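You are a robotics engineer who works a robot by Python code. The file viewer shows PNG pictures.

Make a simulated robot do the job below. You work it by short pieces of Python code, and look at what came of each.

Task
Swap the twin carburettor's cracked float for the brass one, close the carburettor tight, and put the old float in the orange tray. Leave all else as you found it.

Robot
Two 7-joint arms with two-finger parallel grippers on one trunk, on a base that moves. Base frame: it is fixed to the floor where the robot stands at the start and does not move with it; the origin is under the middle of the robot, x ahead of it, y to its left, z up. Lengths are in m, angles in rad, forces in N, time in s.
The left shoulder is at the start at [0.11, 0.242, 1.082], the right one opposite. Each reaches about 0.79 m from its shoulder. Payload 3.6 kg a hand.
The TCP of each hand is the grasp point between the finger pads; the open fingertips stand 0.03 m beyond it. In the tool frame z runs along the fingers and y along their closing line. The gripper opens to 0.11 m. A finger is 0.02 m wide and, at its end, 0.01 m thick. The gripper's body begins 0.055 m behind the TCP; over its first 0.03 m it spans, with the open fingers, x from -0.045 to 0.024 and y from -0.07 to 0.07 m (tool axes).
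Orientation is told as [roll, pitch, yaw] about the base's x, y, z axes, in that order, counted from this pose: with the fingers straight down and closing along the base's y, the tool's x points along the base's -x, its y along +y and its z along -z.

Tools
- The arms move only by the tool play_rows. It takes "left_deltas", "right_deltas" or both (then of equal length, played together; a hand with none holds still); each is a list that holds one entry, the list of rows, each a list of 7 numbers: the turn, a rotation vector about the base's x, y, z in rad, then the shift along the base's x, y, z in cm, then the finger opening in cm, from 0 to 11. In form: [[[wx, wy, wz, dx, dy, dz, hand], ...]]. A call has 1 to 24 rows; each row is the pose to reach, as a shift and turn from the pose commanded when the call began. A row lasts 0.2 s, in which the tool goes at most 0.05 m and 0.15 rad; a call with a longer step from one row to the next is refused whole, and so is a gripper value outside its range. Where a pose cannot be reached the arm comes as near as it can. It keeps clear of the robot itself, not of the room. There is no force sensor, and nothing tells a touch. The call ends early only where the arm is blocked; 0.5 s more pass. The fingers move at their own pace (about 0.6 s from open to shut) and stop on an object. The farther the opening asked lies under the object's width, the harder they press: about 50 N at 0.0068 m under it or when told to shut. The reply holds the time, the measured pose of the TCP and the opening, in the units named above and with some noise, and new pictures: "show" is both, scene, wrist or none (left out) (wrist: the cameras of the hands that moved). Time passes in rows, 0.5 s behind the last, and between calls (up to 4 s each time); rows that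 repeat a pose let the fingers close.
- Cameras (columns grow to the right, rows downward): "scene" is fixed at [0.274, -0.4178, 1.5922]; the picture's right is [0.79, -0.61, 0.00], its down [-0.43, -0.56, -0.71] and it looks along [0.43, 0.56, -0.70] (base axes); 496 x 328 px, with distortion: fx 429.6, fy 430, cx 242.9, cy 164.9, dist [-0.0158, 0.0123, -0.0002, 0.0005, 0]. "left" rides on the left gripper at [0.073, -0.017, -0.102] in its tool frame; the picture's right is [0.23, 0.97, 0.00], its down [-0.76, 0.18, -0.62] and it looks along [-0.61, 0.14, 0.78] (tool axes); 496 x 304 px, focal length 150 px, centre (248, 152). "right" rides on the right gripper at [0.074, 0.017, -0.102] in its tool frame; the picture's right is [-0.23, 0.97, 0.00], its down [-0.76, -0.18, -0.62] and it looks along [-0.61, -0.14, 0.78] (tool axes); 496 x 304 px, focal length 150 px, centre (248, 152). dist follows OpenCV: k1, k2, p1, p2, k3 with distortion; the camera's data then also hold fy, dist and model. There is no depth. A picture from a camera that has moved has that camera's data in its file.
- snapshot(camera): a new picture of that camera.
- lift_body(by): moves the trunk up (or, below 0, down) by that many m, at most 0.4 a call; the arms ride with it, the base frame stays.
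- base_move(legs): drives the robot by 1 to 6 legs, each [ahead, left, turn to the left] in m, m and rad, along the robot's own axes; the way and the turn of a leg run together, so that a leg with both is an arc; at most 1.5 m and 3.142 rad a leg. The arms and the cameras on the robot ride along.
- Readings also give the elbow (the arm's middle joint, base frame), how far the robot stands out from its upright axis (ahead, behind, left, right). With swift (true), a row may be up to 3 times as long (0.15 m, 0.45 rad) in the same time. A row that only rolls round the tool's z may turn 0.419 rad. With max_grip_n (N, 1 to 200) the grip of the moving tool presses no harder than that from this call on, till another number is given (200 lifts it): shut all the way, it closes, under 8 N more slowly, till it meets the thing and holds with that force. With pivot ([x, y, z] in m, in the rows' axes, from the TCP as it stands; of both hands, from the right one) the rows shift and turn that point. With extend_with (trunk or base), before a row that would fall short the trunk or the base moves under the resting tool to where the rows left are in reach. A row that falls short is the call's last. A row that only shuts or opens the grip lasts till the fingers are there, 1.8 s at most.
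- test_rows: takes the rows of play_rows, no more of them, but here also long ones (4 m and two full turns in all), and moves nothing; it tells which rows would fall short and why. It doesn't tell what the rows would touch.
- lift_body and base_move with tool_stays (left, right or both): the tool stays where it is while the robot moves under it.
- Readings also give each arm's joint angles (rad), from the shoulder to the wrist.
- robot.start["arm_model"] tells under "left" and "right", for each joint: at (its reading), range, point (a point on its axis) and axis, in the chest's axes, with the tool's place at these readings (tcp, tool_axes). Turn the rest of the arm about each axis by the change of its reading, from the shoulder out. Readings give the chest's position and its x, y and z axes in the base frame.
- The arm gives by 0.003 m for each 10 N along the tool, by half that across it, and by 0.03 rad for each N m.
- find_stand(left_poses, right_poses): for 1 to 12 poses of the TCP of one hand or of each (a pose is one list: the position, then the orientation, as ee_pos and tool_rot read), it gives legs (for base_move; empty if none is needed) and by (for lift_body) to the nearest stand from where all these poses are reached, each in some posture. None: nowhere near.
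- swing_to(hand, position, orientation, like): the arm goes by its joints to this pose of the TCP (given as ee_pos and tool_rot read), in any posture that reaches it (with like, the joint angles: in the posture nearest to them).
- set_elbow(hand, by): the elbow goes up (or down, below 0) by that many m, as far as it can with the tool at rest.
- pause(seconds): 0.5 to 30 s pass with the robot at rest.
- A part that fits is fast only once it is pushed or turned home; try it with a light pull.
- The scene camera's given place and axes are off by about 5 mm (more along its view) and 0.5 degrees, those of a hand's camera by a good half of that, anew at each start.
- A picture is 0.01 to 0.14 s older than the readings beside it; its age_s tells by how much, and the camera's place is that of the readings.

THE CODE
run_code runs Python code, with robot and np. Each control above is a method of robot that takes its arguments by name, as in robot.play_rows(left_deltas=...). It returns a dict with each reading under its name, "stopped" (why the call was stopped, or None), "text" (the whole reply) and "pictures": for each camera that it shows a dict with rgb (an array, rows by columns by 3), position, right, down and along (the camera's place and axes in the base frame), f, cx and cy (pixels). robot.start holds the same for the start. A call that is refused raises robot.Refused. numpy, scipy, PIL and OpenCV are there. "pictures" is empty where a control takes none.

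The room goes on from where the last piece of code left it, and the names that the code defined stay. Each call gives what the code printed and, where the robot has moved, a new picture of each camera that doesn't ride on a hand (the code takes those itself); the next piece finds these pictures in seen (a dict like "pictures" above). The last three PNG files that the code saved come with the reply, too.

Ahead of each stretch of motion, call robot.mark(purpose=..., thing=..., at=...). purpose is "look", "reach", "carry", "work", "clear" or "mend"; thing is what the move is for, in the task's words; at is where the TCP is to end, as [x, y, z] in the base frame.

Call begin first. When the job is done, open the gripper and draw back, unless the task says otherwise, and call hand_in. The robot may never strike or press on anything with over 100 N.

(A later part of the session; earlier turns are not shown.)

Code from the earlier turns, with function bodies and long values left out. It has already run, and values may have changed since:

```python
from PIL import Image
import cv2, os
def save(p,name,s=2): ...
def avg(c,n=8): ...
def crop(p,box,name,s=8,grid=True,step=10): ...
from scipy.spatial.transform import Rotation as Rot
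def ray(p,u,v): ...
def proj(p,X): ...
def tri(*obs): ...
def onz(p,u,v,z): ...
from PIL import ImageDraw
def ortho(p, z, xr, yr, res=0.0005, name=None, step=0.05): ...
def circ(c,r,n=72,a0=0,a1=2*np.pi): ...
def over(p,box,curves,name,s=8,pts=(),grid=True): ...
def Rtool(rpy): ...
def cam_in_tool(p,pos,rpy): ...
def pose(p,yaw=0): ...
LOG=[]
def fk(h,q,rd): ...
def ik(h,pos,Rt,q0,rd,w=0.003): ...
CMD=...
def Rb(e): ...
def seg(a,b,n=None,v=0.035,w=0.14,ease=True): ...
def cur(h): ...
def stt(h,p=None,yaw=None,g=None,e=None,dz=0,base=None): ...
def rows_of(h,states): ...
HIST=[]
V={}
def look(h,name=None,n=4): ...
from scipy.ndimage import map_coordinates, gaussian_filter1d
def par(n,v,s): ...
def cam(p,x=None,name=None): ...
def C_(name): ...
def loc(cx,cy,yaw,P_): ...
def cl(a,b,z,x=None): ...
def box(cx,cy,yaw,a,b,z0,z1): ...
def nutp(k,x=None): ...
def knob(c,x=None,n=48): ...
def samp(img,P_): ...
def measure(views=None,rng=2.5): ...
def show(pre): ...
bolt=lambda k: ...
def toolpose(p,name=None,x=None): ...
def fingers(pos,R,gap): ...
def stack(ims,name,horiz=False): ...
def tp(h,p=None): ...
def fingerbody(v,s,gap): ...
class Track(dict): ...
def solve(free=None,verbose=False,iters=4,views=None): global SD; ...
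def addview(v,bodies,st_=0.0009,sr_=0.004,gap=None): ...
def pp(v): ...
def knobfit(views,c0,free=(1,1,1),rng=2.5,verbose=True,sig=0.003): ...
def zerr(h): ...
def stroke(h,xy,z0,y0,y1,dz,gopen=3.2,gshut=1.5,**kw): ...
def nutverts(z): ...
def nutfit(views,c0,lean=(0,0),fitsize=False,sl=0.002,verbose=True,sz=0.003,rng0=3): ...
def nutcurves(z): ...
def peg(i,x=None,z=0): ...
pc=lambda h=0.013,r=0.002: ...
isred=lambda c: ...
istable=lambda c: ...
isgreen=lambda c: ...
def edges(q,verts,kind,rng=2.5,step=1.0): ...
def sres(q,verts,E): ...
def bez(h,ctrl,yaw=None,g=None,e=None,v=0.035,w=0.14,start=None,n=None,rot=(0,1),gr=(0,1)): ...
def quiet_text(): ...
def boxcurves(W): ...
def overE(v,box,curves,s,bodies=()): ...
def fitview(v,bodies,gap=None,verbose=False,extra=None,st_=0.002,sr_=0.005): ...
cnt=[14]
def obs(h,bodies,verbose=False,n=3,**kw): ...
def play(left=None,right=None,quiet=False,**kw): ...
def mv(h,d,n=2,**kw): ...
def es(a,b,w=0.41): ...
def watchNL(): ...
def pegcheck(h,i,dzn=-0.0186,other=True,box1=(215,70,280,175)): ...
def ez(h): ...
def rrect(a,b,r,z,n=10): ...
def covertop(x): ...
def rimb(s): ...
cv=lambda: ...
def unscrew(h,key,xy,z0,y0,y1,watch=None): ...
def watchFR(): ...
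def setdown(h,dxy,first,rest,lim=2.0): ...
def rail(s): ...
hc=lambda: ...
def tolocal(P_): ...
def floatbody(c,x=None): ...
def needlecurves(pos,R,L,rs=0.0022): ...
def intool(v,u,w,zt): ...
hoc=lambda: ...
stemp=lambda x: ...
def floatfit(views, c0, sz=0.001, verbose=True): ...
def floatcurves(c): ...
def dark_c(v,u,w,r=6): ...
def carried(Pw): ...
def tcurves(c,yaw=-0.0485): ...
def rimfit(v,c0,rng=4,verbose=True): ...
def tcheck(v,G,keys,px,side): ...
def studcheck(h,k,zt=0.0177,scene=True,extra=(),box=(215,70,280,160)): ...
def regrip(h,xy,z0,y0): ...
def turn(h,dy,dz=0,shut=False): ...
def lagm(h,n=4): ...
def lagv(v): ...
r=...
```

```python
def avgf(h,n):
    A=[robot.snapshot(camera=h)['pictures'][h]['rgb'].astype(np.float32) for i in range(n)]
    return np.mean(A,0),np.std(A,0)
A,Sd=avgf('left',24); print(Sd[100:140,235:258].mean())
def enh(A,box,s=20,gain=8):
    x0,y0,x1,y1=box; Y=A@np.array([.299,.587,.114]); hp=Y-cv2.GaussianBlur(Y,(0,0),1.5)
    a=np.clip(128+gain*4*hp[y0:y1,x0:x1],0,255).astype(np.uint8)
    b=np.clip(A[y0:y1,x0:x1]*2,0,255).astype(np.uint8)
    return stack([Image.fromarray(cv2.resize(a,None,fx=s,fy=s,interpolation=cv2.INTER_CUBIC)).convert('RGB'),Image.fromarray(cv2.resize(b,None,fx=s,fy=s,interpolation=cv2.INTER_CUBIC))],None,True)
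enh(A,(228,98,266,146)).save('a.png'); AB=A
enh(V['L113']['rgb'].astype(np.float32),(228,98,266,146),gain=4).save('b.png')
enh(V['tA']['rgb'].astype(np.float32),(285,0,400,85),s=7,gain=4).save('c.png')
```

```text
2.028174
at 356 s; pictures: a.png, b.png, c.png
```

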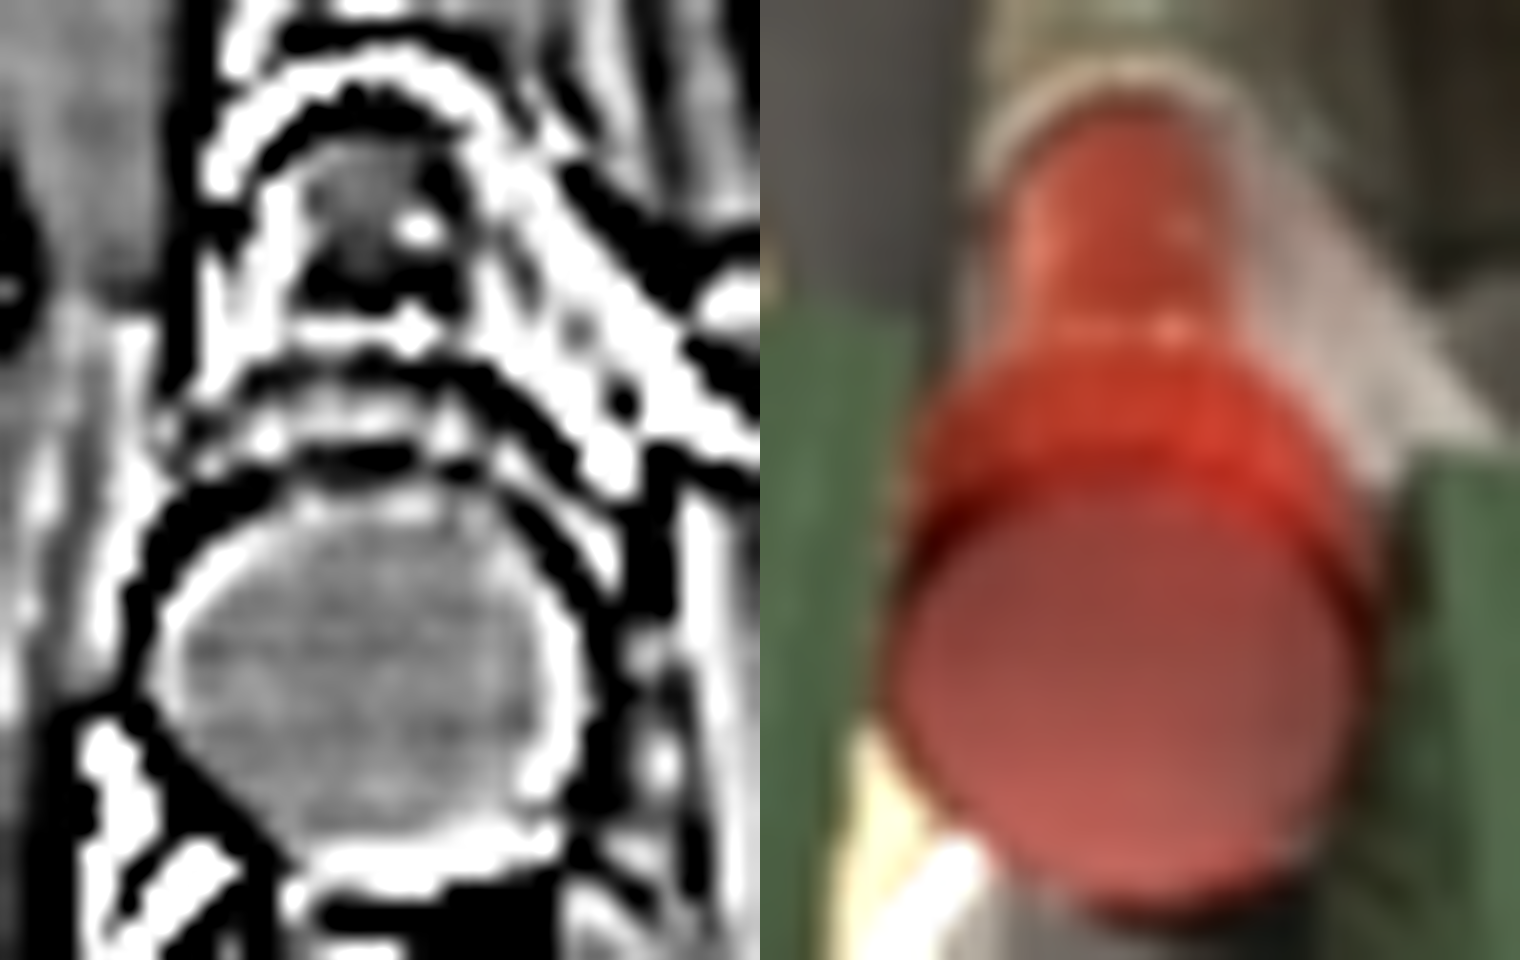

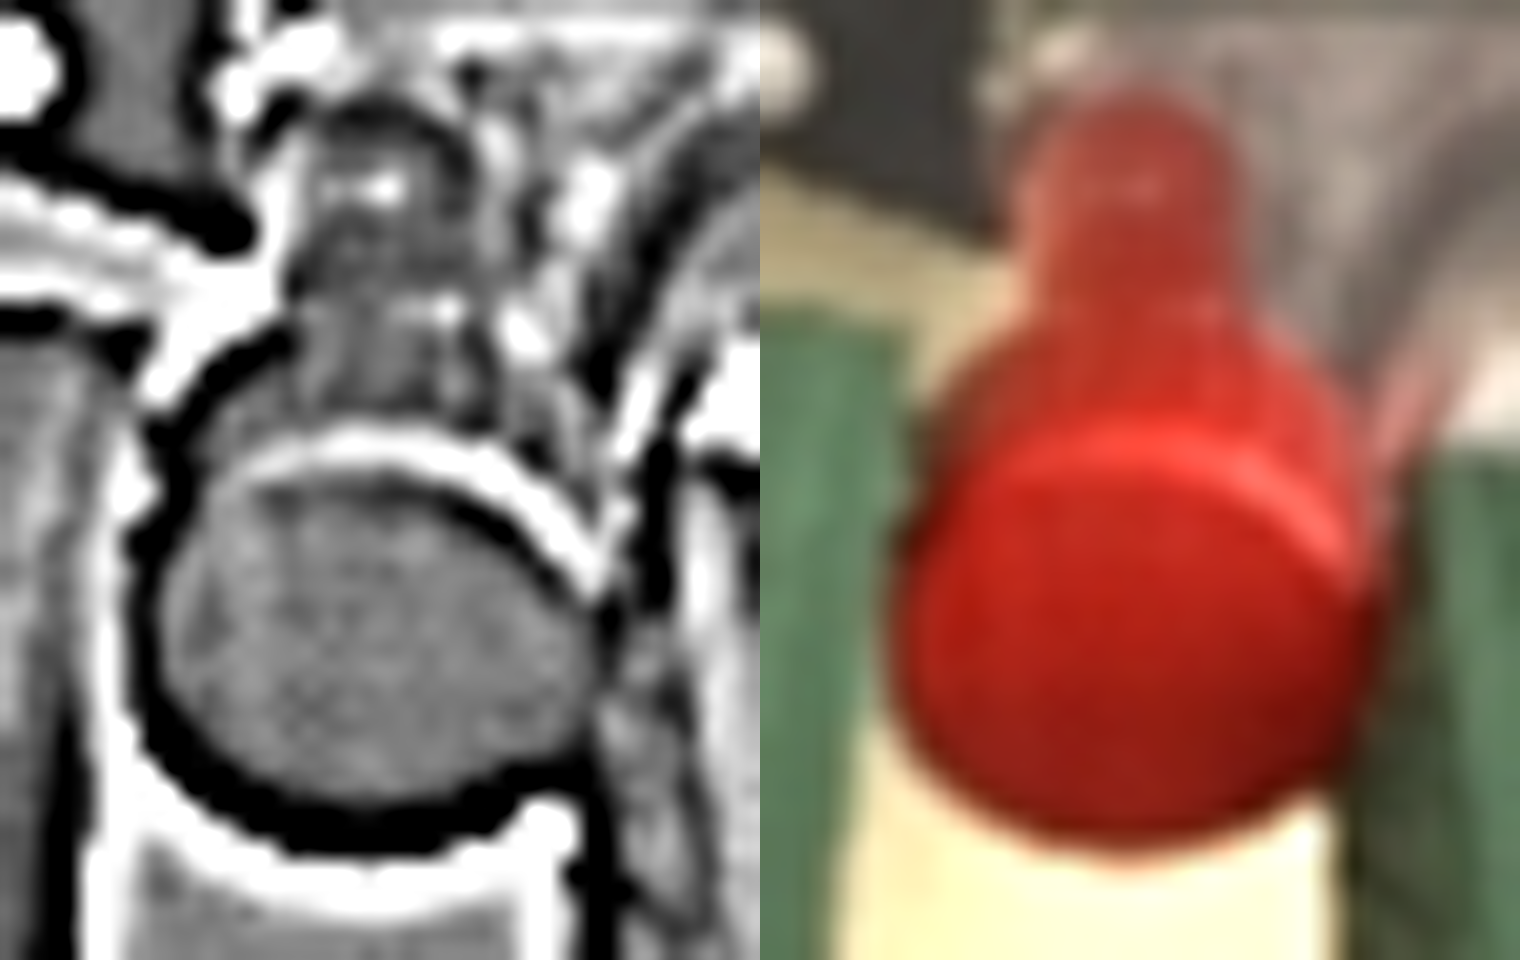

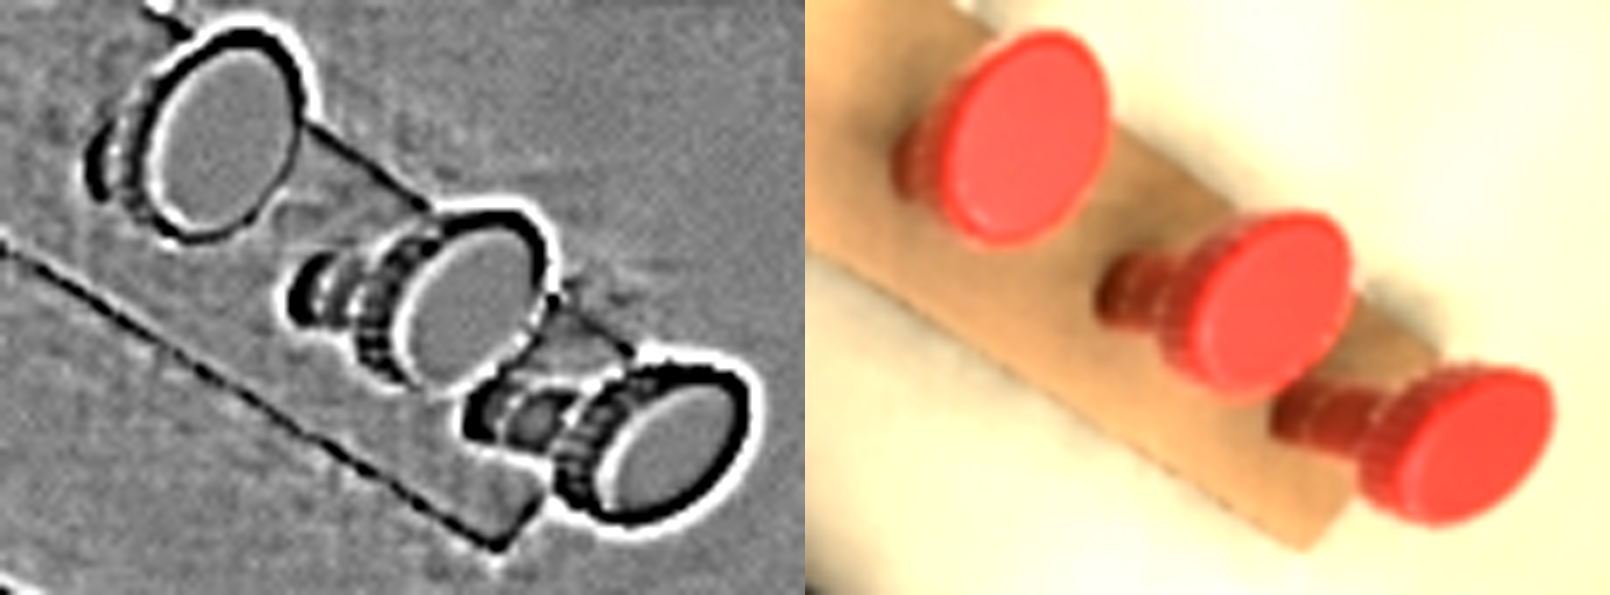

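```python
from scipy.ndimage import map_coordinates
def ribs(v,img=None,zt=0.0177,ret=False):
    q=C_(v); pos,R=toolpose(V[v],v); z,bot=nutfit([v],pos+R@[0,0,zt],sz=0.0003,verbose=False)
    ct=R.T@(z[:3]-pos); A=V[v]['rgb'].astype(float) if img is None else img
    Y=A@np.array([.299,.587,.114]); th=np.linspace(-1.0,1.0,161); P=[]
    for dz in np.linspace(0.004,0.012,9):
        W=np.array([pos+R@(ct+[0.012*np.cos(t),0.012*np.sin(t),dz]) for t in th]); uv=proj(q,W)
        P.append(map_coordinates(Y,[uv[:,1],uv[:,0]],order=3))
    p=np.mean(P,0); p=np.log(p); p=p-gaussian_filter1d(p,9,mode='nearest'); return th,p
def plot(curves,name,sc=3000):
    im=Image.new('RGB',(1000,160*len(curves)),(255,255,255)); d=ImageDraw.Draw(im)
    for i,(lab,th,p) in enumerate(curves):
        for t in np.arange(-1,1.01,0.25): d.line([500+480*t,160*i,500+480*t,160*i+160],fill=(210,210,210))
        d.line([(500+480*t,160*i+80-sc*x) for t,x in zip(th,p)],fill=(0,0,0),width=2); d.text((5,160*i+5),lab,fill=(255,0,0))
    im.save(name)
C=[(w,)+ribs(w) for w in('L109','L111','L113','L114','L115','tA','tB')]+[('tB24',)+ribs('tB',AB)]
plot(C,'a.png')
for lab,th,p in C:
    win=np.hanning(len(th)); F={n:(p*win*np.exp(-1j*n*th)).sum()/win.sum()*2 for n in range(14,40,2)}
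    print(lab,' '.join('%d:%.0f/%.1f'%(n,1e4*abs(f),np.angle(f)) for n,f in F.items()))
```

```text
L109 14:84/0.8 16:77/0.1 18:83/-0.9 20:131/-1.7 22:180/-2.0 24:179/-2.0 26:132/-1.9 28:75/-1.8 30:37/-2.2 32:36/-3.0 34:40/-3.1 36:33/-3.0 38:23/-2.7
L111 14:110/1.2 16:156/0.8 18:125/0.5 20:60/-0.7 22:128/-1.8 24:150/-1.8 26:101/-1.7 28:41/-1.3 30:10/-0.9 32:11/-2.4 34:20/-2.3 36:19/-2.1 38:13/-1.9
L113 14:174/0.1 16:199/-0.0 18:133/-0.4 20:111/-1.9 22:224/-2.5 24:249/-2.6 26:187/-2.7 28:108/-2.8 30:65/3.1 32:63/2.7 34:62/2.7 36:46/2.8 38:28/3.1
L114 14:157/0.1 16:180/0.0 18:132/-0.4 20:124/-1.6 22:208/-2.2 24:226/-2.4 26:181/-2.5 28:126/-2.7 30:96/-3.0 32:84/-3.1 34:69/-3.1 36:49/-3.0 38:31/-2.8
L115 14:79/-2.2 16:84/-1.6 18:67/-0.8 20:88/0.5 22:175/0.9 24:224/1.0 26:192/1.0 28:104/1.1 30:20/1.5 32:25/-2.4 34:28/-2.2 36:17/-1.8 38:17/-0.7
tA 14:91/1.0 16:52/-0.8 18:153/-1.2 20:176/-1.0 22:151/-0.9 24:135/-0.7 26:123/-0.6 28:89/-0.4 30:43/0.0 32:21/1.2 34:19/1.9 36:12/2.2 38:6/2.7
tB 14:41/-0.5 16:72/-0.9 18:94/-1.3 20:100/-1.8 22:132/-2.3 24:178/-2.5 26:182/-2.6 28:125/-2.8 30:64/2.8 32:61/2.0 34:48/1.9 36:21/2.1 38:10/-2.9
tB24 14:44/-0.6 16:78/-1.0 18:99/-1.3 20:96/-1.8 22:124/-2.4 24:169/-2.6 26:174/-2.6 28:123/-2.8 30:65/3.0 32:54/2.3 34:46/2.2 36:26/2.5 38:16/-3.1
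at 356 s; pictures: a.png
```

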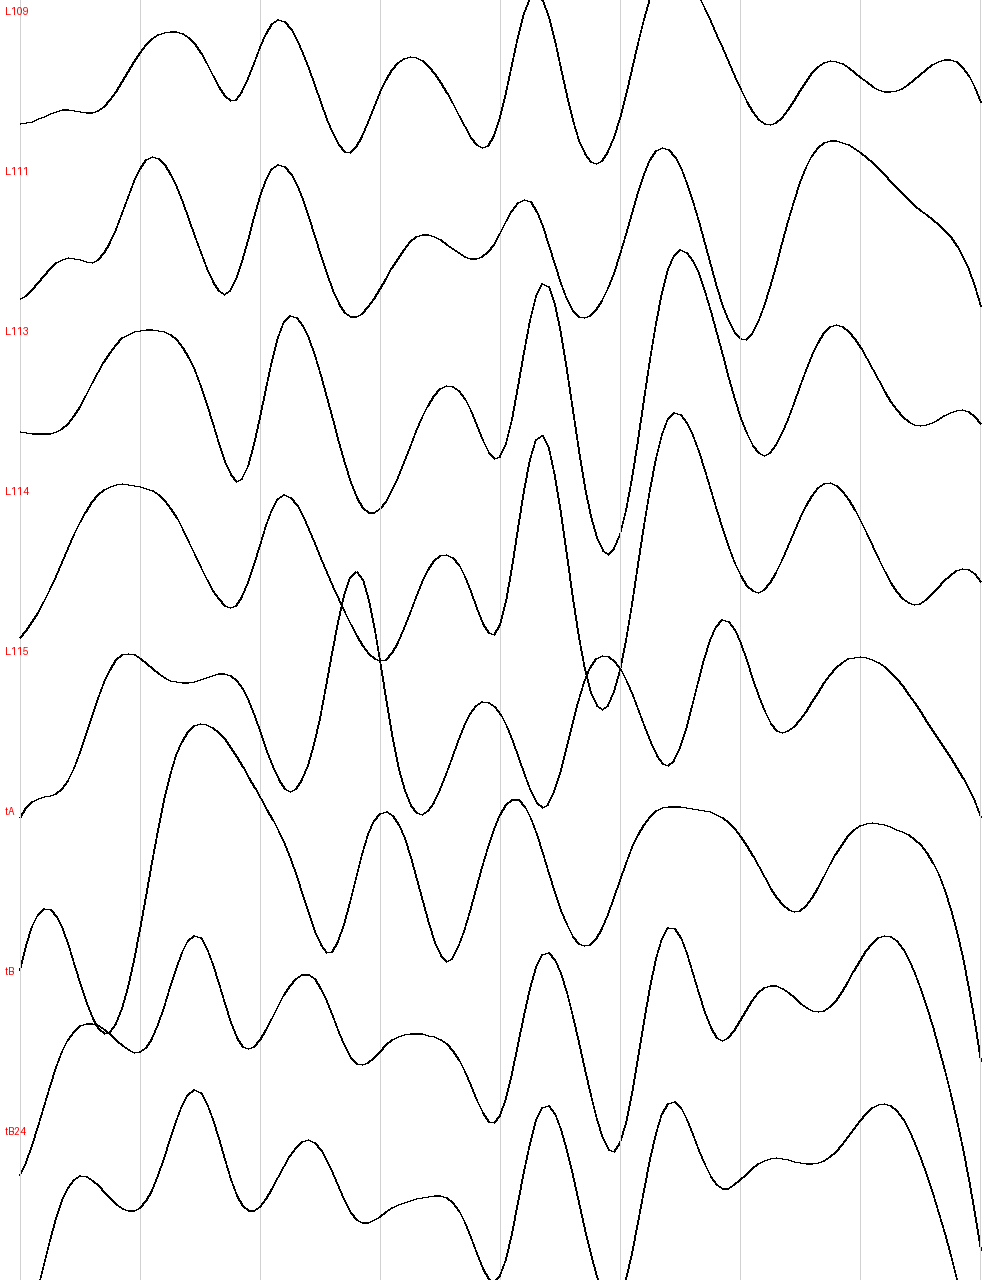

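```python
def ribph(v,img=None):
    th,p=ribs(v,img); win=np.hanning(len(th)); f=(p*win*np.exp(-24j*th)).sum()/win.sum()*2; return np.angle(f),abs(f)*1e4
robot.mark(purpose='clear',thing='far-left red nut',at=[0.6003,0.0782,1.05])
play(left=[stt('left',g=3.6)])
robot.mark(purpose='reach',thing='red nut on peg 1',at=[0.7055,0.0375,0.9305])
rows=bez('left',[[0.6003,0.0782,1.09],[0.63,0.07,1.08],[0.7055,0.0375,1.07],[0.7055,0.0375,1.0],[0.7055,0.0375,0.955]],yaw=-1.5,v=0.035,w=0.36,rot=(0.15,0.85))
for r in rows: print(r[0].round(3),round(r[1][2],2))
play(left=rows,swift=True)
def pegnut(h,i):
    v,pos,R=obs(h,['plate','pb'],True)
    z,bot=nutfit([v],np.r_[peg(i)[:2]-[0.0006,0],0.9125],sz=0.0002)
    print('knob-tcp',((z[:3]-pos)*1000).round(1))
    z1=np.r_[pos[0],pos[1],0.9125,0,0,z[5:]]
    stack([overE(v,(222,85,272,150),nutcurves(zz),14,[]) for zz in(z,z1)],'a.png',True); return v,pos,z
v,pos,z=pegnut('left',1)
```

```text
t356.8 left cmd [0.6003 0.0782 1.0185] yaw -3.700 err mm [-0.9  0.5 -0.2] rot [-0.001  0.003  0.002] gap 0.0363 q7 -1.367
[0.601 0.078 1.032] -3.7
[0.603 0.077 1.047] -3.7
[0.611 0.075 1.062] -3.54
[0.628 0.068 1.07 ] -3.25
[0.649 0.06  1.067] -2.94
[0.669 0.053 1.055] -2.6
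[0.685 0.046 1.039] -2.26
[0.696 0.042 1.019] -1.95
[0.702 0.039 1.   ] -1.66
[0.704 0.038 0.983] -1.5
[0.705 0.038 0.968] -1.5
[0.706 0.038 0.955] -1.5
t359.7 left cmd [0.7055 0.0375 0.955 ] yaw -1.500 err mm [-1.8 -1.1  1.2] rot [ 0.001  0.004 -0.002] gap 0.0363 q7 0.084
L116 plate 152 -0.06/0.13 | L116 pb 177 0.01/0.48 | 
L116 true tcp [0.7035 0.0393 0.9541] vs cmd mm [-2.   1.8 -0.9] vs given mm [ 0.5  3.5 -2.5] rot [-0.0042  0.0067 -0.001 ]
nut ['L116'] top [0.7037 0.0404 0.9125] bottom [0.7039 0.0395 0.8565] lean mm [ 0.2 -0.9] rs,L [0.0061 0.056 ] [88, 28]
knob-tcp [  0.1   1.1 -41.6]
at 360 s; pictures: scene, a.png
```

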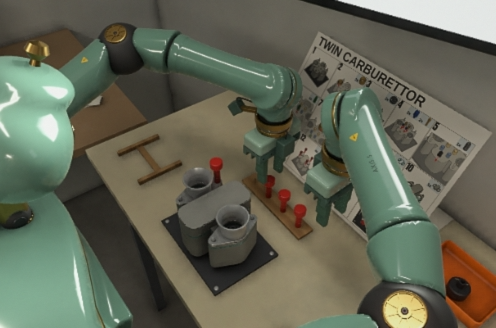

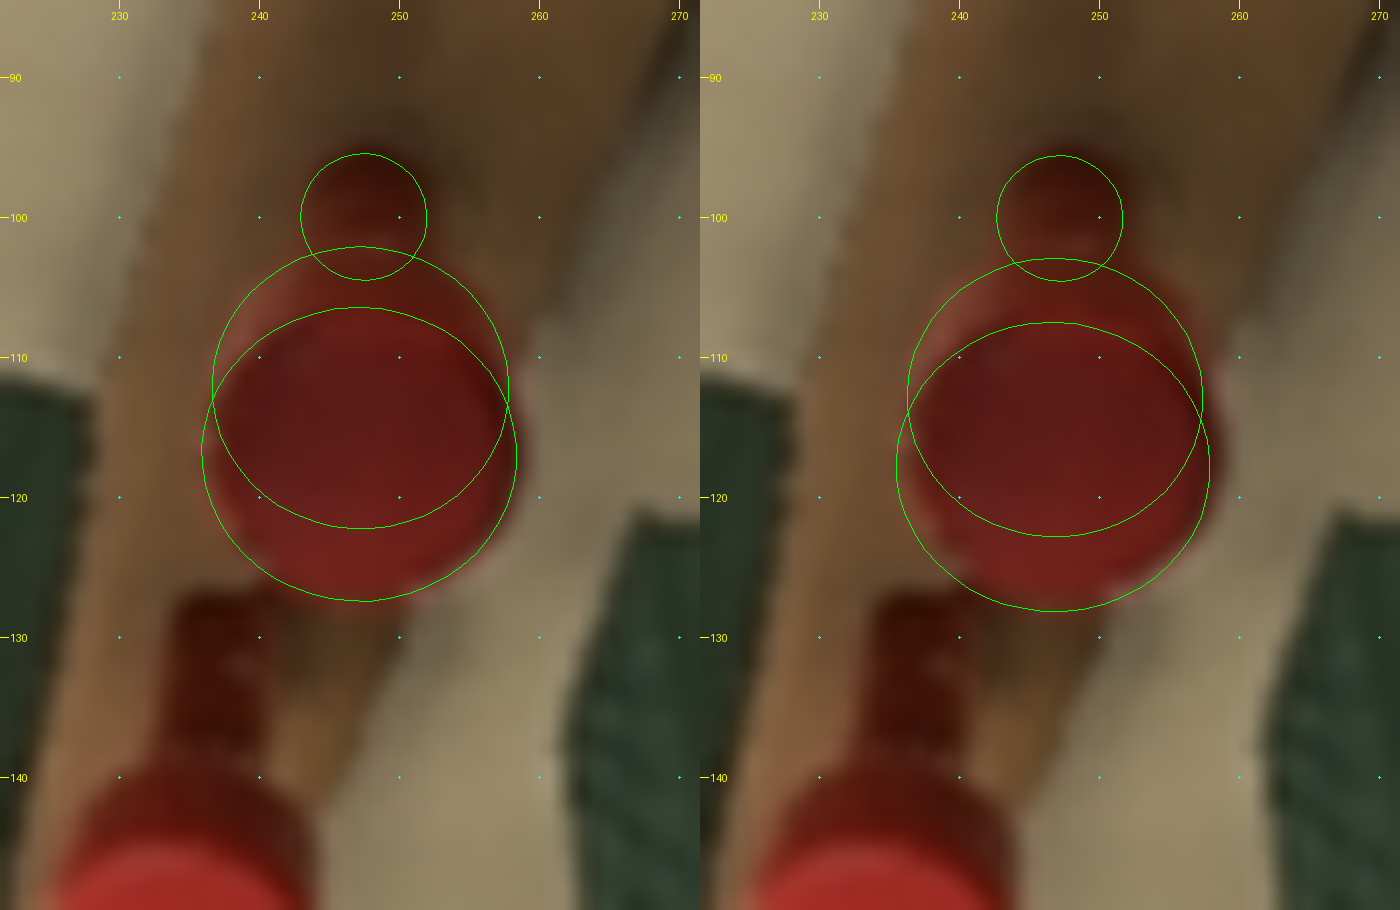

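```python
def clear_nut(h,rows,knobs):
    P=np.array([CMD[h]['p']]+[r[0] for r in rows]); Q=np.vstack([np.linspace(P[i],P[i+1],8) for i in range(len(P)-1)]); out={}
    ob={k:(nutp(k)[:2],0.012,1.0017) for k in knobs}; ob['TL']=(cl(0,0.0576,0)[:2],0.029,0.9815); ob['TR']=(cl(0,-0.0576,0)[:2],0.029,0.9815)
    for k,(c,r,zt) in ob.items():
        dr=np.linalg.norm(Q[:,:2]-c,axis=1)-r-0.0061; dz=Q[:,2]-0.074-zt
        out[k]=round(1000*np.where((dr>0)&(dz>0),np.hypot(dr,dz),np.maximum(dr,dz)).min(),1)
    return out
play(left=seg(cur('left'),stt('left',[0.7062,0.0381,0.9308],g=3.2),n=3))
v,pos,z=pegnut('left',1)
rows=bez('left',[[0.7062,0.0381,1.06],[0.70,0.04,1.12],[0.56,0.05,1.11],[0.5163,0.0827,1.11],[0.5163,0.0827,1.09],[0.5163,0.0827,1.0335]],yaw=0.55,v=0.038,w=0.36,rot=(0.15,0.9),start=stt('left',g=1.5))
for r in rows: print(r[0].round(3),round(r[1][2],2))
print(clear_nut('left',rows,['FL']))
```

```text
t361.0 left cmd [0.7062 0.0381 0.9308] yaw -1.500 err mm [-2.5  0.1  2.1] rot [-0.001  0.002 -0.002] gap 0.032 q7 0.077
L117 plate 134 0.00/0.07 | L117 pb 121 0.02/0.33 | 
L117 true tcp [0.7043 0.0407 0.9305] vs cmd mm [-1.9  2.6 -0.3] vs given mm [-0.3  2.  -3.6] rot [-0.0006  0.0035 -0.0053]
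nut ['L117'] top [0.7034 0.0411 0.9125] bottom [0.7039 0.041  0.8565] lean mm [ 0.5 -0.2] rs,L [0.0061 0.056 ] [74, 37]
knob-tcp [ -0.9   0.4 -18. ]
[0.706 0.038 0.951] -1.5
[0.705 0.038 0.973] -1.5
[0.703 0.039 0.998] -1.41
[0.697 0.039 1.026] -1.19
[0.684 0.041 1.056] -0.95
[0.659 0.045 1.08 ] -0.68
[0.627 0.051 1.095] -0.41
[0.593 0.058 1.102] -0.14
[0.561 0.066 1.101] 0.1
[0.535 0.075 1.093] 0.32
[0.52  0.081 1.075] 0.51
[0.517 0.083 1.053] 0.55
[0.516 0.083 1.034] 0.55
{'FL': np.float64(24.3), 'TL': np.float64(5.1), 'TR': np.float64(79.8)}
at 361 s; pictures: scene, a.png
```

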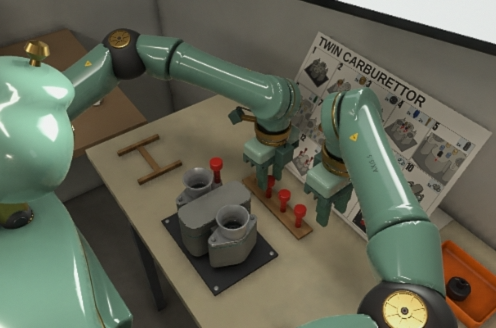

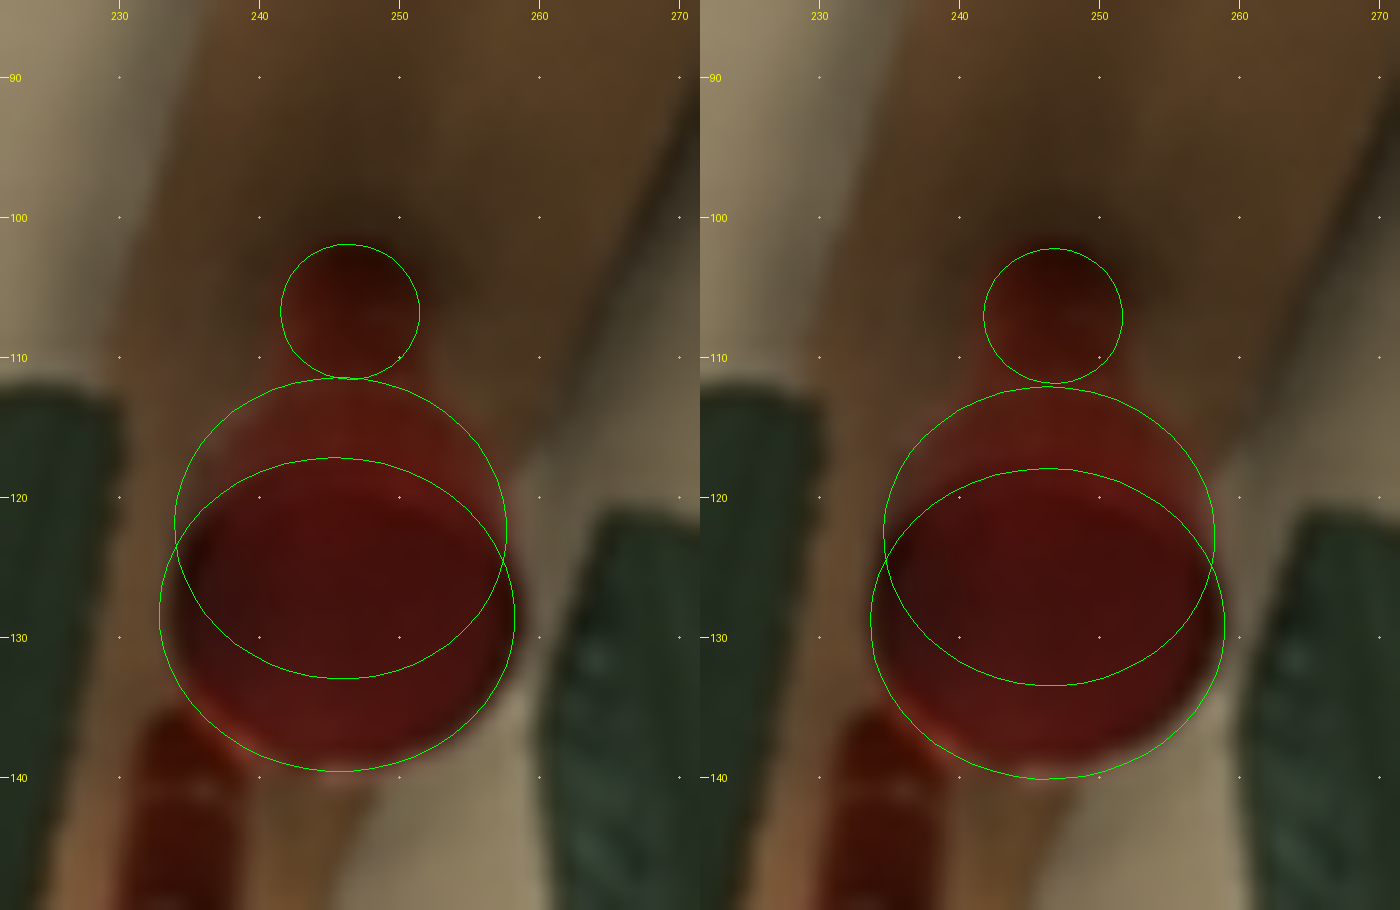

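```python
play(left=[stt('left',g=1.5)])
robot.mark(purpose='carry',thing='red nut: to the near-left stud',at=[0.5163,0.0827,1.022])
rows=bez('left',[[0.7062,0.0381,1.06],[0.70,0.04,1.12],[0.56,0.05,1.11],[0.508,0.0827,1.115],[0.513,0.0827,1.09],[0.5163,0.0827,1.0335]],yaw=0.55,v=0.036,w=0.36,rot=(0.15,0.9))
print(clear_nut('left',rows,['FL']))
play(left=rows,swift=True)
def studcheck(h,k,zt=0.018,scene=True,bodies=('plate','pb','hb','cv'),box=(215,70,280,160)):
    v,pos,R=obs(h,list(bodies),True)
    z,bot=nutfit([v],pos+R@[0,0,zt],sz=0.0004); s=np.r_[nutp(k)[:2],0.955]
    print('top in tool',(R.T@(z[:3]-pos)*1000).round(1),'bot',(R.T@(bot-pos)*1000).round(1),'| stud-bot',((s-bot)*1000).round(1))
    cs=nutcurves(z)+[np.array([np.r_[s[:2],0.9455],s]),circ(np.r_[s[:2],0.9455],0.0035)]
    ims=[over(C_(v),box,cs,None,10)]
    if scene:
        cnt[0]+=1; ns='S%d'%cnt[0]; look('scene',ns,6); u,w=proj(C_(ns),s+[0,0,0.02]).astype(int)
        ims.append(over(C_(ns),(u-15,w-22,u+15,w+23),cs,None,20,grid=False))
        try:
            z2,b2=nutfit([ns],z[:3],lean=z[3:5],sz=0.0004,verbose=False); print('scene stud-bot',((s-b2)*1000).round(1))
        except Exception as e: print(e)
    stack(ims,'a.png',True); crop(V[v],box,'b.png',10); return v,z,bot
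v,z,bot=studcheck('left','NL')
```

```text
t361.9 left cmd [0.7062 0.0381 0.9308] yaw -1.500 err mm [-2.8 -0.2  2.2] rot [-0.     0.004 -0.002] gap 0.0228 q7 0.077
{'FL': np.float64(25.7), 'TL': np.float64(5.7), 'TR': np.float64(80.3)}
t365.0 left cmd [0.5163 0.0827 1.0335] yaw 0.550 err mm [-2.1  1.6  0.2] rot [-0.     0.002 -0.001] gap 0.0228 q7 2.45
L118 plate 126 -0.01/0.11 | L118 pb 94 0.00/0.09 | L118 cv 295 0.04/0.28 | 
L118 true tcp [0.5131 0.0832 1.0339] vs cmd mm [-3.2  0.5  0.4] vs given mm [-0.6 -1.2 -0.6] rot [-0.0002  0.001  -0.0051]
nut ['L118'] top [0.5126 0.0824 1.0154] bottom [0.5122 0.0833 0.9594] lean mm [-0.4  0.9] rs,L [0.0061 0.056 ] [77, 35]
top in tool [ 0.8 -0.5 18.5] bot [ 0.6  0.5 74.5] | stud-bot [ 3.  -1.1 -4.4]
scene stud-bot [ 2.9 -1.7 -4.3]
at 365 s; pictures: scene, a.png, b.png
```

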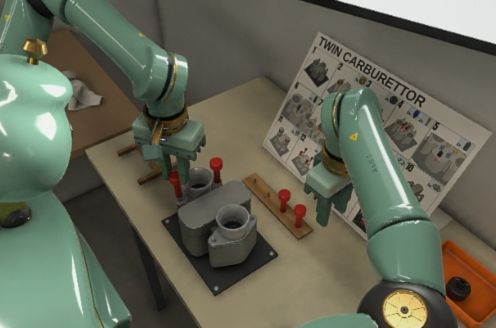

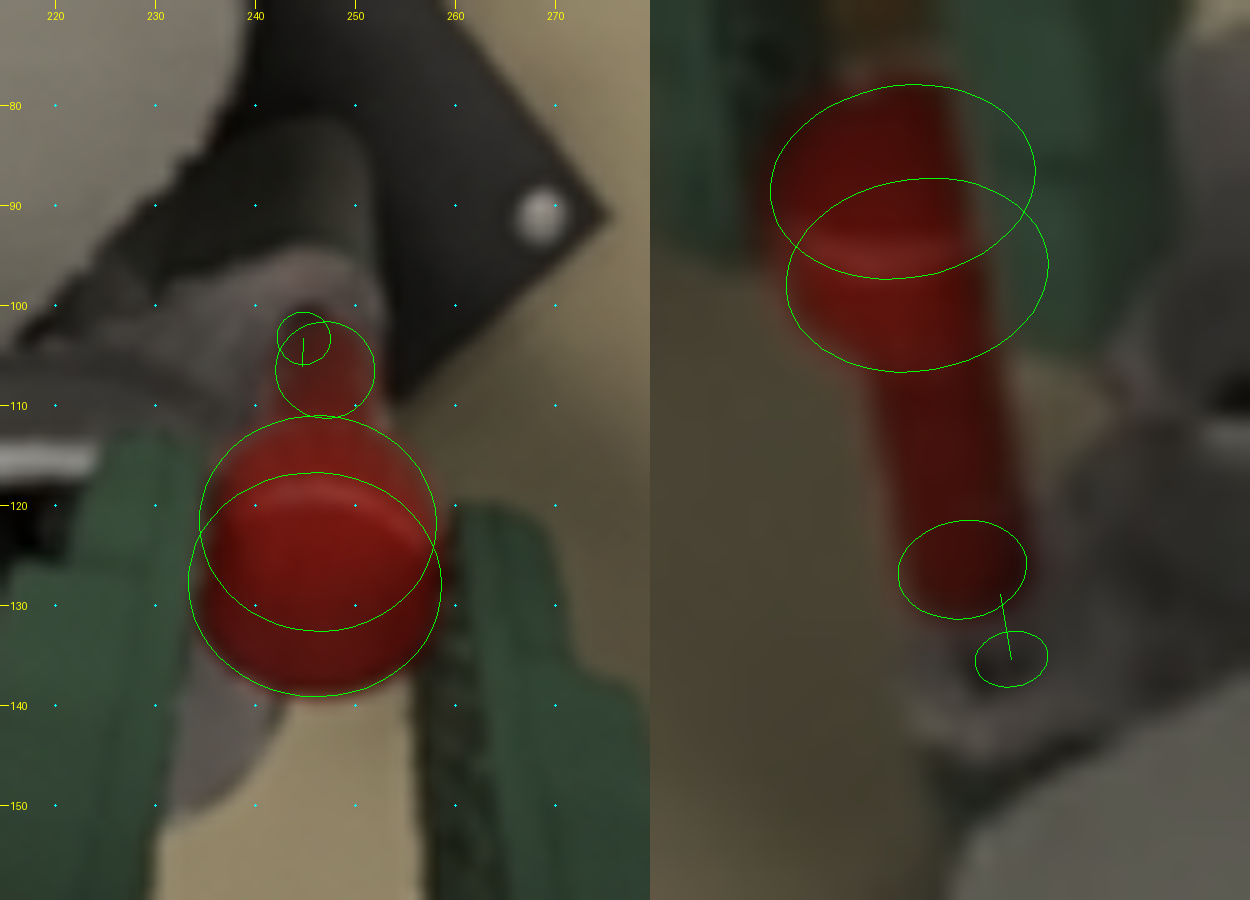

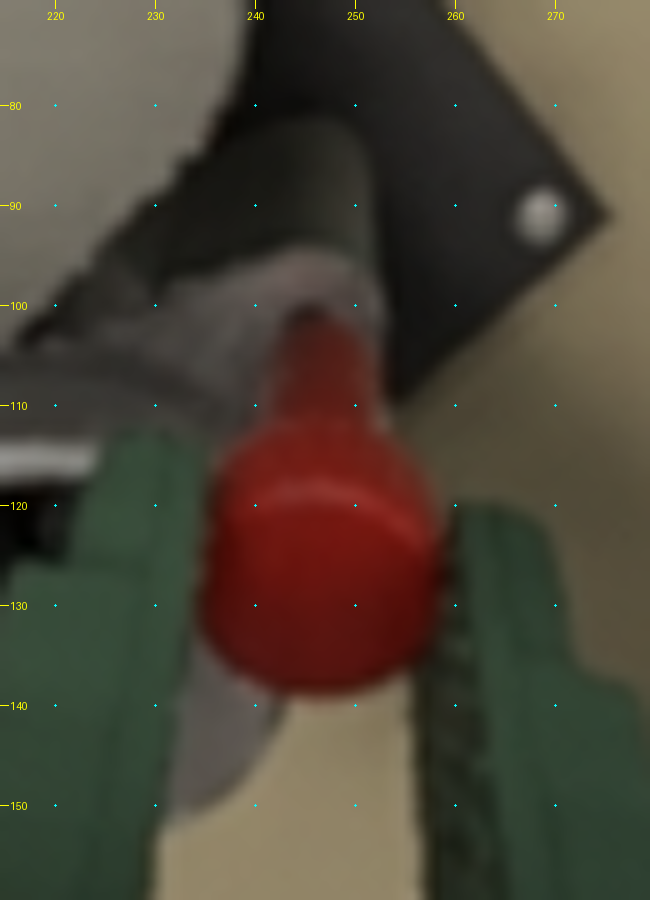

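```python
ok=setdown('left',(0.0025,-0.0011),0.0112,0)
v,z,bot=studcheck('left','NL',zt=0.0183)
```

```text
t366.2 left cmd [0.5188 0.0816 1.0223] yaw 0.550 err mm [-3.5  1.4  2.1] rot [-0.     0.006 -0.004] gap 0.0228 q7 2.463
ez 0.6 2.4
L120 plate 132 -0.02/0.11 | L120 pb 88 -0.02/0.10 | L120 cv 304 0.01/0.30 | 
L120 true tcp [0.5148 0.0823 1.0249] vs cmd mm [-4.   0.7  2.6] vs given mm [-0.5  0.1 -0.2] rot [-0.0005  0.0033 -0.006 ]
nut ['L120'] top [0.5145 0.0811 1.0063] bottom [0.5145 0.082  0.9503] lean mm [0.1 0.9] rs,L [0.0061 0.056 ] [76, 35]
top in tool [ 0.9 -0.9 18.6] bot [ 0.2 -0.2 74.6] | stud-bot [0.7 0.1 4.7]
scene stud-bot [ 1.2 -0.5  4.8]
at 366 s; pictures: scene, a.png, b.png
```

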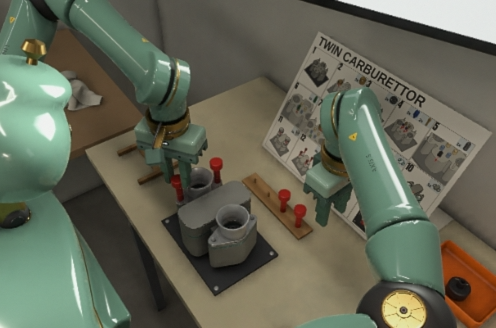

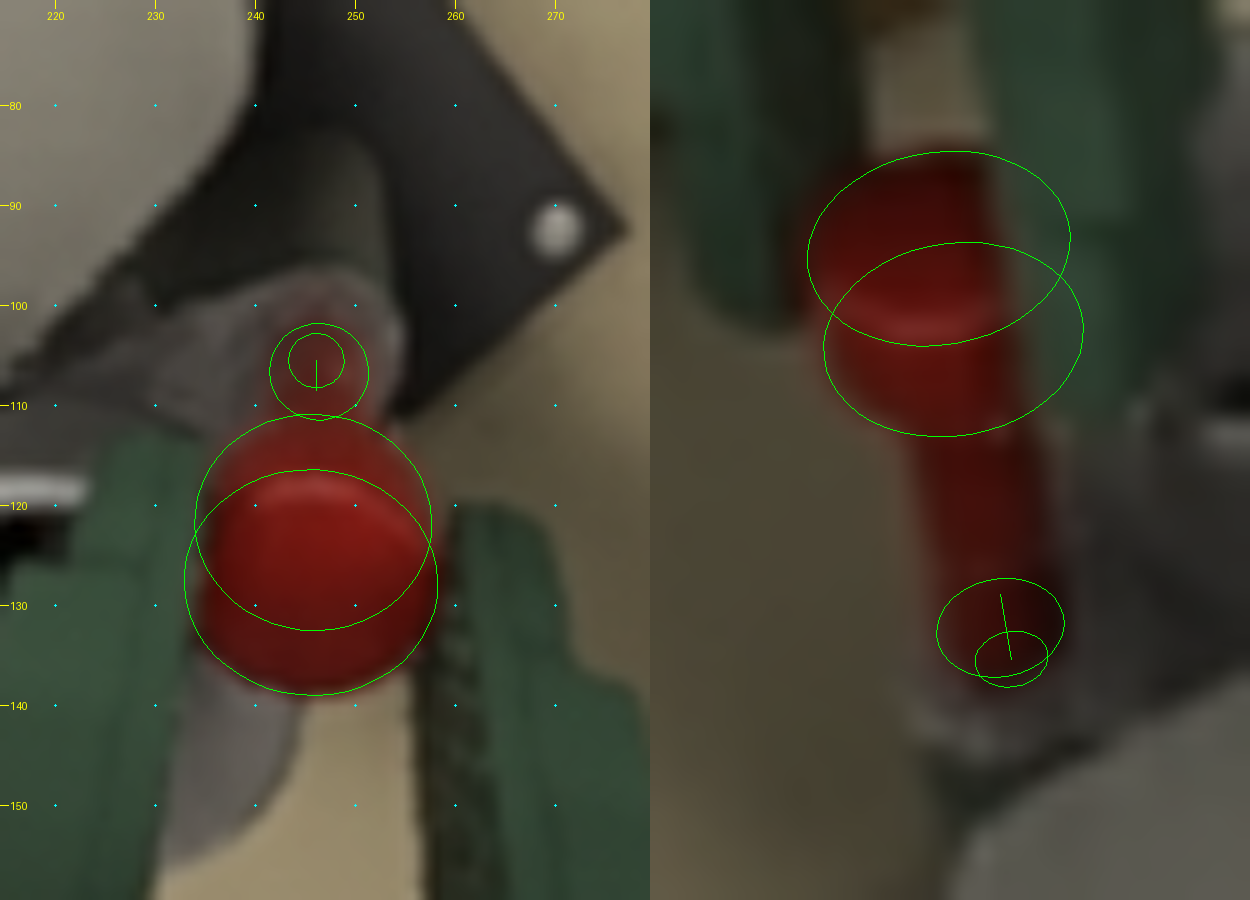

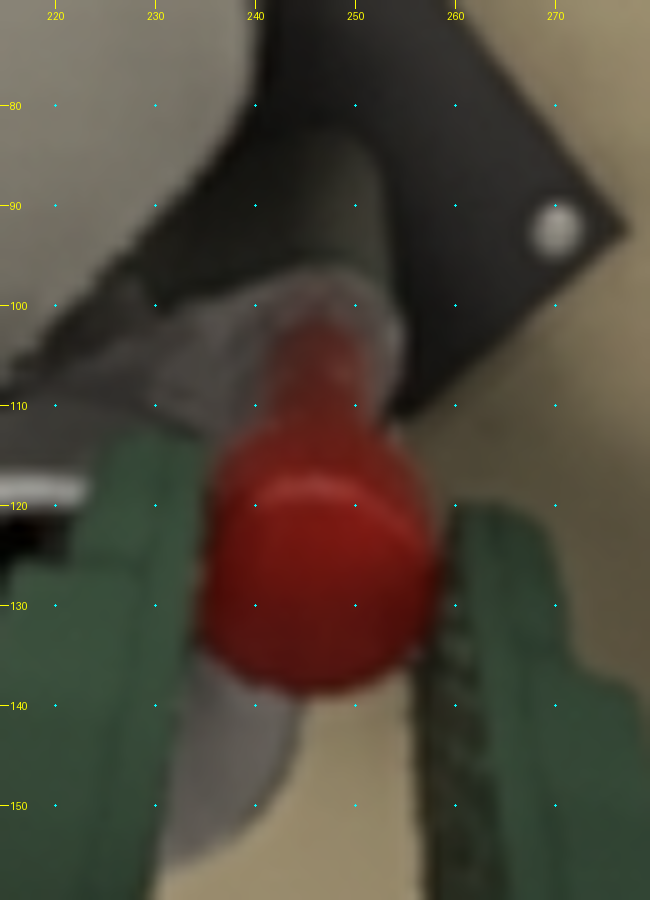

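```python
def allow(h): print([l for l in LOG[-1]['text'].split('\n') if l.startswith(h+' joints allow')])
allow('left')
def start_nut(h,name,xy,y1,z0):
    robot.mark(purpose='work',thing=name+' red nut: screw on',at=[xy[0],xy[1],1.019])
    a=stt(h,[xy[0],xy[1],z0]); b=stt(h,yaw=y1,dz=-0.001,base=a)
    play(**{h:[a]+es(a,b)}); e0=ez(h); allow(h)
    mv(h,[0,0,0.0055]); e1=ez(h); print('ez',round(e0,1),round(e1,1))
    return e1-e0<-4
xy=(0.5183,0.0818)
ok=start_nut('left','near-left',xy,-5.05,1.0218); print('caught',ok)
if ok:
    for i in range(3):
        e=stroke('left',xy,1.0218-0.001*i,0.75,-5.05,-0.001)
        if HIST[-1][5][2]>0.008: print('lag'); break
```

```text
["left joints allow a turn about the tool's z of: [6.283, -1.047]"]
t369.8 left cmd [0.5183 0.0818 1.0208] yaw -5.050 err mm [-3.4  1.5  2.3] rot [0.004 0.001 0.004] gap 0.0231 q7 -2.452
["left joints allow a turn about the tool's z of: [0.698, -6.283]"]
t370.4 left cmd [0.5183 0.0818 1.0263] yaw -5.050 err mm [-3.4  1.5 -3.2] rot [0.005 0.002 0.004] gap 0.0231 q7 -2.452
ez 3.0 -2.5
caught True
t378.6 left cmd [0.5183 0.0818 1.0208] yaw -5.050 err mm [-3.4  0.4  1.5] rot [0.003 0.001 0.007] gap 0.0233 q7 -2.482
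cam err [-4.8  0.2  0.3]
t386.7 left cmd [0.5183 0.0818 1.0198] yaw -5.050 err mm [-2.3  1.8  0.1] rot [0.004 0.002 0.004] gap 0.0226 q7 -2.443
cam err [-4.4  0.8  1.5]
t394.9 left cmd [0.5183 0.0818 1.0188] yaw -5.050 err mm [-3.9  1.7  1.4] rot [ 0.003  0.004 -0.003] gap 0.0233 q7 -2.464
cam err [-3.1  2.5  2.1]
at 395 s; pictures: scene
```

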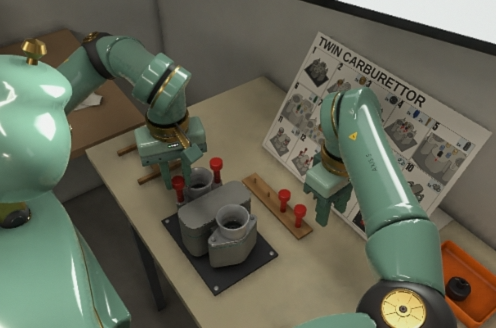

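```python
def ribview(h):
    v,pos,R=obs(h,['plate','pb','hb','cv'],False,n=6); ph,am=ribph(v); print('   rib phase %.2f amp %.0f'%(ph,am)); return v,ph
wrap=lambda a:(a+np.pi)%(2*np.pi)-np.pi
def tighten(h,name,xy,y0,first=4.4,z0=1.0192):
    robot.mark(purpose='work',thing=name+' red nut: tighten',at=[xy[0],xy[1],z0-0.0006])
    regrip(h,xy,z0,y0); turn(h,-first,-0.0006,shut=True); v0,p0=ribview(h)
    turn(h,-0.393); v1,p1=ribview(h); d=wrap(p1-p0); print('phase change %.2f (0: turns with the fingers, +-3.1: stands)'%d)
    plot([(w,)+ribs(w) for w in(v0,v1)],'a.png',2000); return d
d=tighten('left','near-left',xy,0.75)
```

```text
t402.4 left cmd [0.5183 0.0818 1.0186] yaw -3.650 err mm [-1.3 -1.3  1.7] rot [-0.004 -0.     0.007] gap 0.0234 q7 -1.094
L122 true tcp [0.5182 0.079  1.0188] vs cmd mm [-0.1 -2.8  0.2] vs given mm [ 2.4 -1.  -0.4] rot [ 0.0009 -0.0042  0.0101]
   rib phase 3.03 amp 193
t403.1 left cmd [0.5183 0.0818 1.0186] yaw -4.043 err mm [-1.6 -1.4  0.8] rot [-0.005  0.003  0.01 ] gap 0.0234 q7 -1.484
L123 true tcp [0.5173 0.0793 1.0195] vs cmd mm [-1.  -2.5  0.9] vs given mm [ 2.2 -1.3 -0. ] rot [-0.0022  0.0025  0.0077]
   rib phase -0.16 amp 269
phase change 3.09 (0: turns with the fingers, +-3.1: stands)
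at 403 s; pictures: scene, a.png
```

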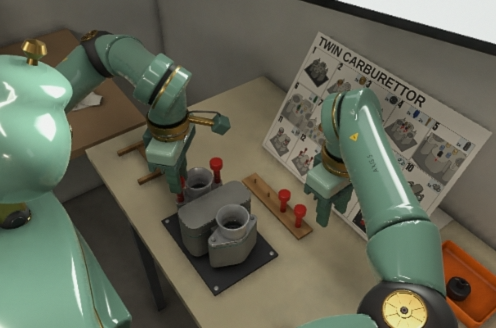

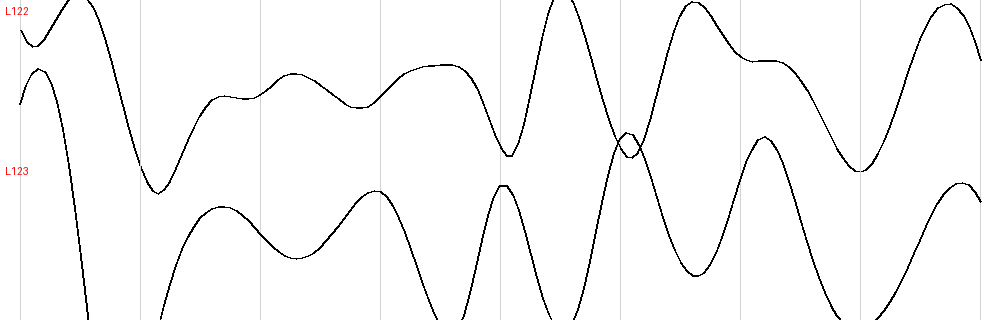

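```python
robot.mark(purpose='clear',thing='near-left red nut',at=[0.56,0.24,1.10])
play(left=[stt('left',g=3.6)])
c=CMD['left']['p']
rows=bez('left',[[c[0],c[1],1.10],[0.525,0.12,1.10],[0.56,0.24,1.10]],yaw=-0.3,g=5.0,v=0.035,w=0.36,rot=(0.12,1.0),gr=(0.4,1))
for r in rows: print(r[0].round(3),round(r[1][2],2))
play(left=rows,swift=True)
robot.mark(purpose='reach',thing='red nut on peg 2',at=[0.7036,-0.0088,0.9308])
rows=bez('right',[[0.70,-0.05,1.01],[0.7036,-0.0088,1.0],[0.7036,-0.0088,0.955]],v=0.04)
play(right=rows)
v,pos,z=pegnut('right',2)
```

```text
t403.7 left cmd [0.5183 0.0818 1.0186] yaw -4.043 err mm [-0.4  0.2  0.4] rot [-0.001  0.001 -0.   ] gap 0.0359 q7 -1.489
[0.518 0.082 1.028] -4.04
[0.518 0.083 1.038] -4.04
[0.519 0.084 1.049] -3.94
[0.52  0.088 1.061] -3.69
[0.521 0.095 1.074] -3.41
[0.524 0.106 1.084] -3.1
[0.527 0.12  1.091] -2.77
[0.531 0.137 1.096] -2.43
[0.536 0.153 1.098] -2.08
[0.54  0.169 1.099] -1.75
[0.544 0.185 1.1  ] -1.44
[0.548 0.198 1.1  ] -1.16
[0.551 0.21  1.1  ] -0.91
[0.555 0.221 1.1  ] -0.69
[0.557 0.231 1.1  ] -0.49
[0.56 0.24 1.1 ] -0.3
t406.9 left cmd [0.56 0.24 1.1 ] yaw -0.300 err mm [ -28.4 -103.9   -5.5] rot [ 0.003 -0.008 -2.125] gap 0.0403 q7 -0.452
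TEXT: ['left hand out of reach, approached as far as the arm can: row 9 (row 9: joint 5 at its end (1 is at the shoulder); short by 0.018 m and 0.349 rad)']
t408.5 right cmd [ 0.7036 -0.0088  0.955 ] yaw -4.700 err mm [-1.8 -0.5 -0.3] rot [-0.003  0.001 -0.001] gap 0.0358 q7 2.07
R124 plate 211 -0.07/0.09 | R124 pb 217 -0.14/0.30 | 
R124 true tcp [ 0.7019 -0.0092  0.9541] vs cmd mm [-1.7 -0.4 -0.9] vs given mm [ 1.4 -0.2 -1.8] rot [-0.0011  0.0001 -0.0013]
nut ['R124'] top [ 0.7029 -0.0093  0.9126] bottom [ 0.7026 -0.0093  0.8566] lean mm [-0.3  0. ] rs,L [0.0061 0.056 ] [92, 32]
knob-tcp [  1.   -0.1 -41.5]
at 408 s; pictures: scene, a.png
```

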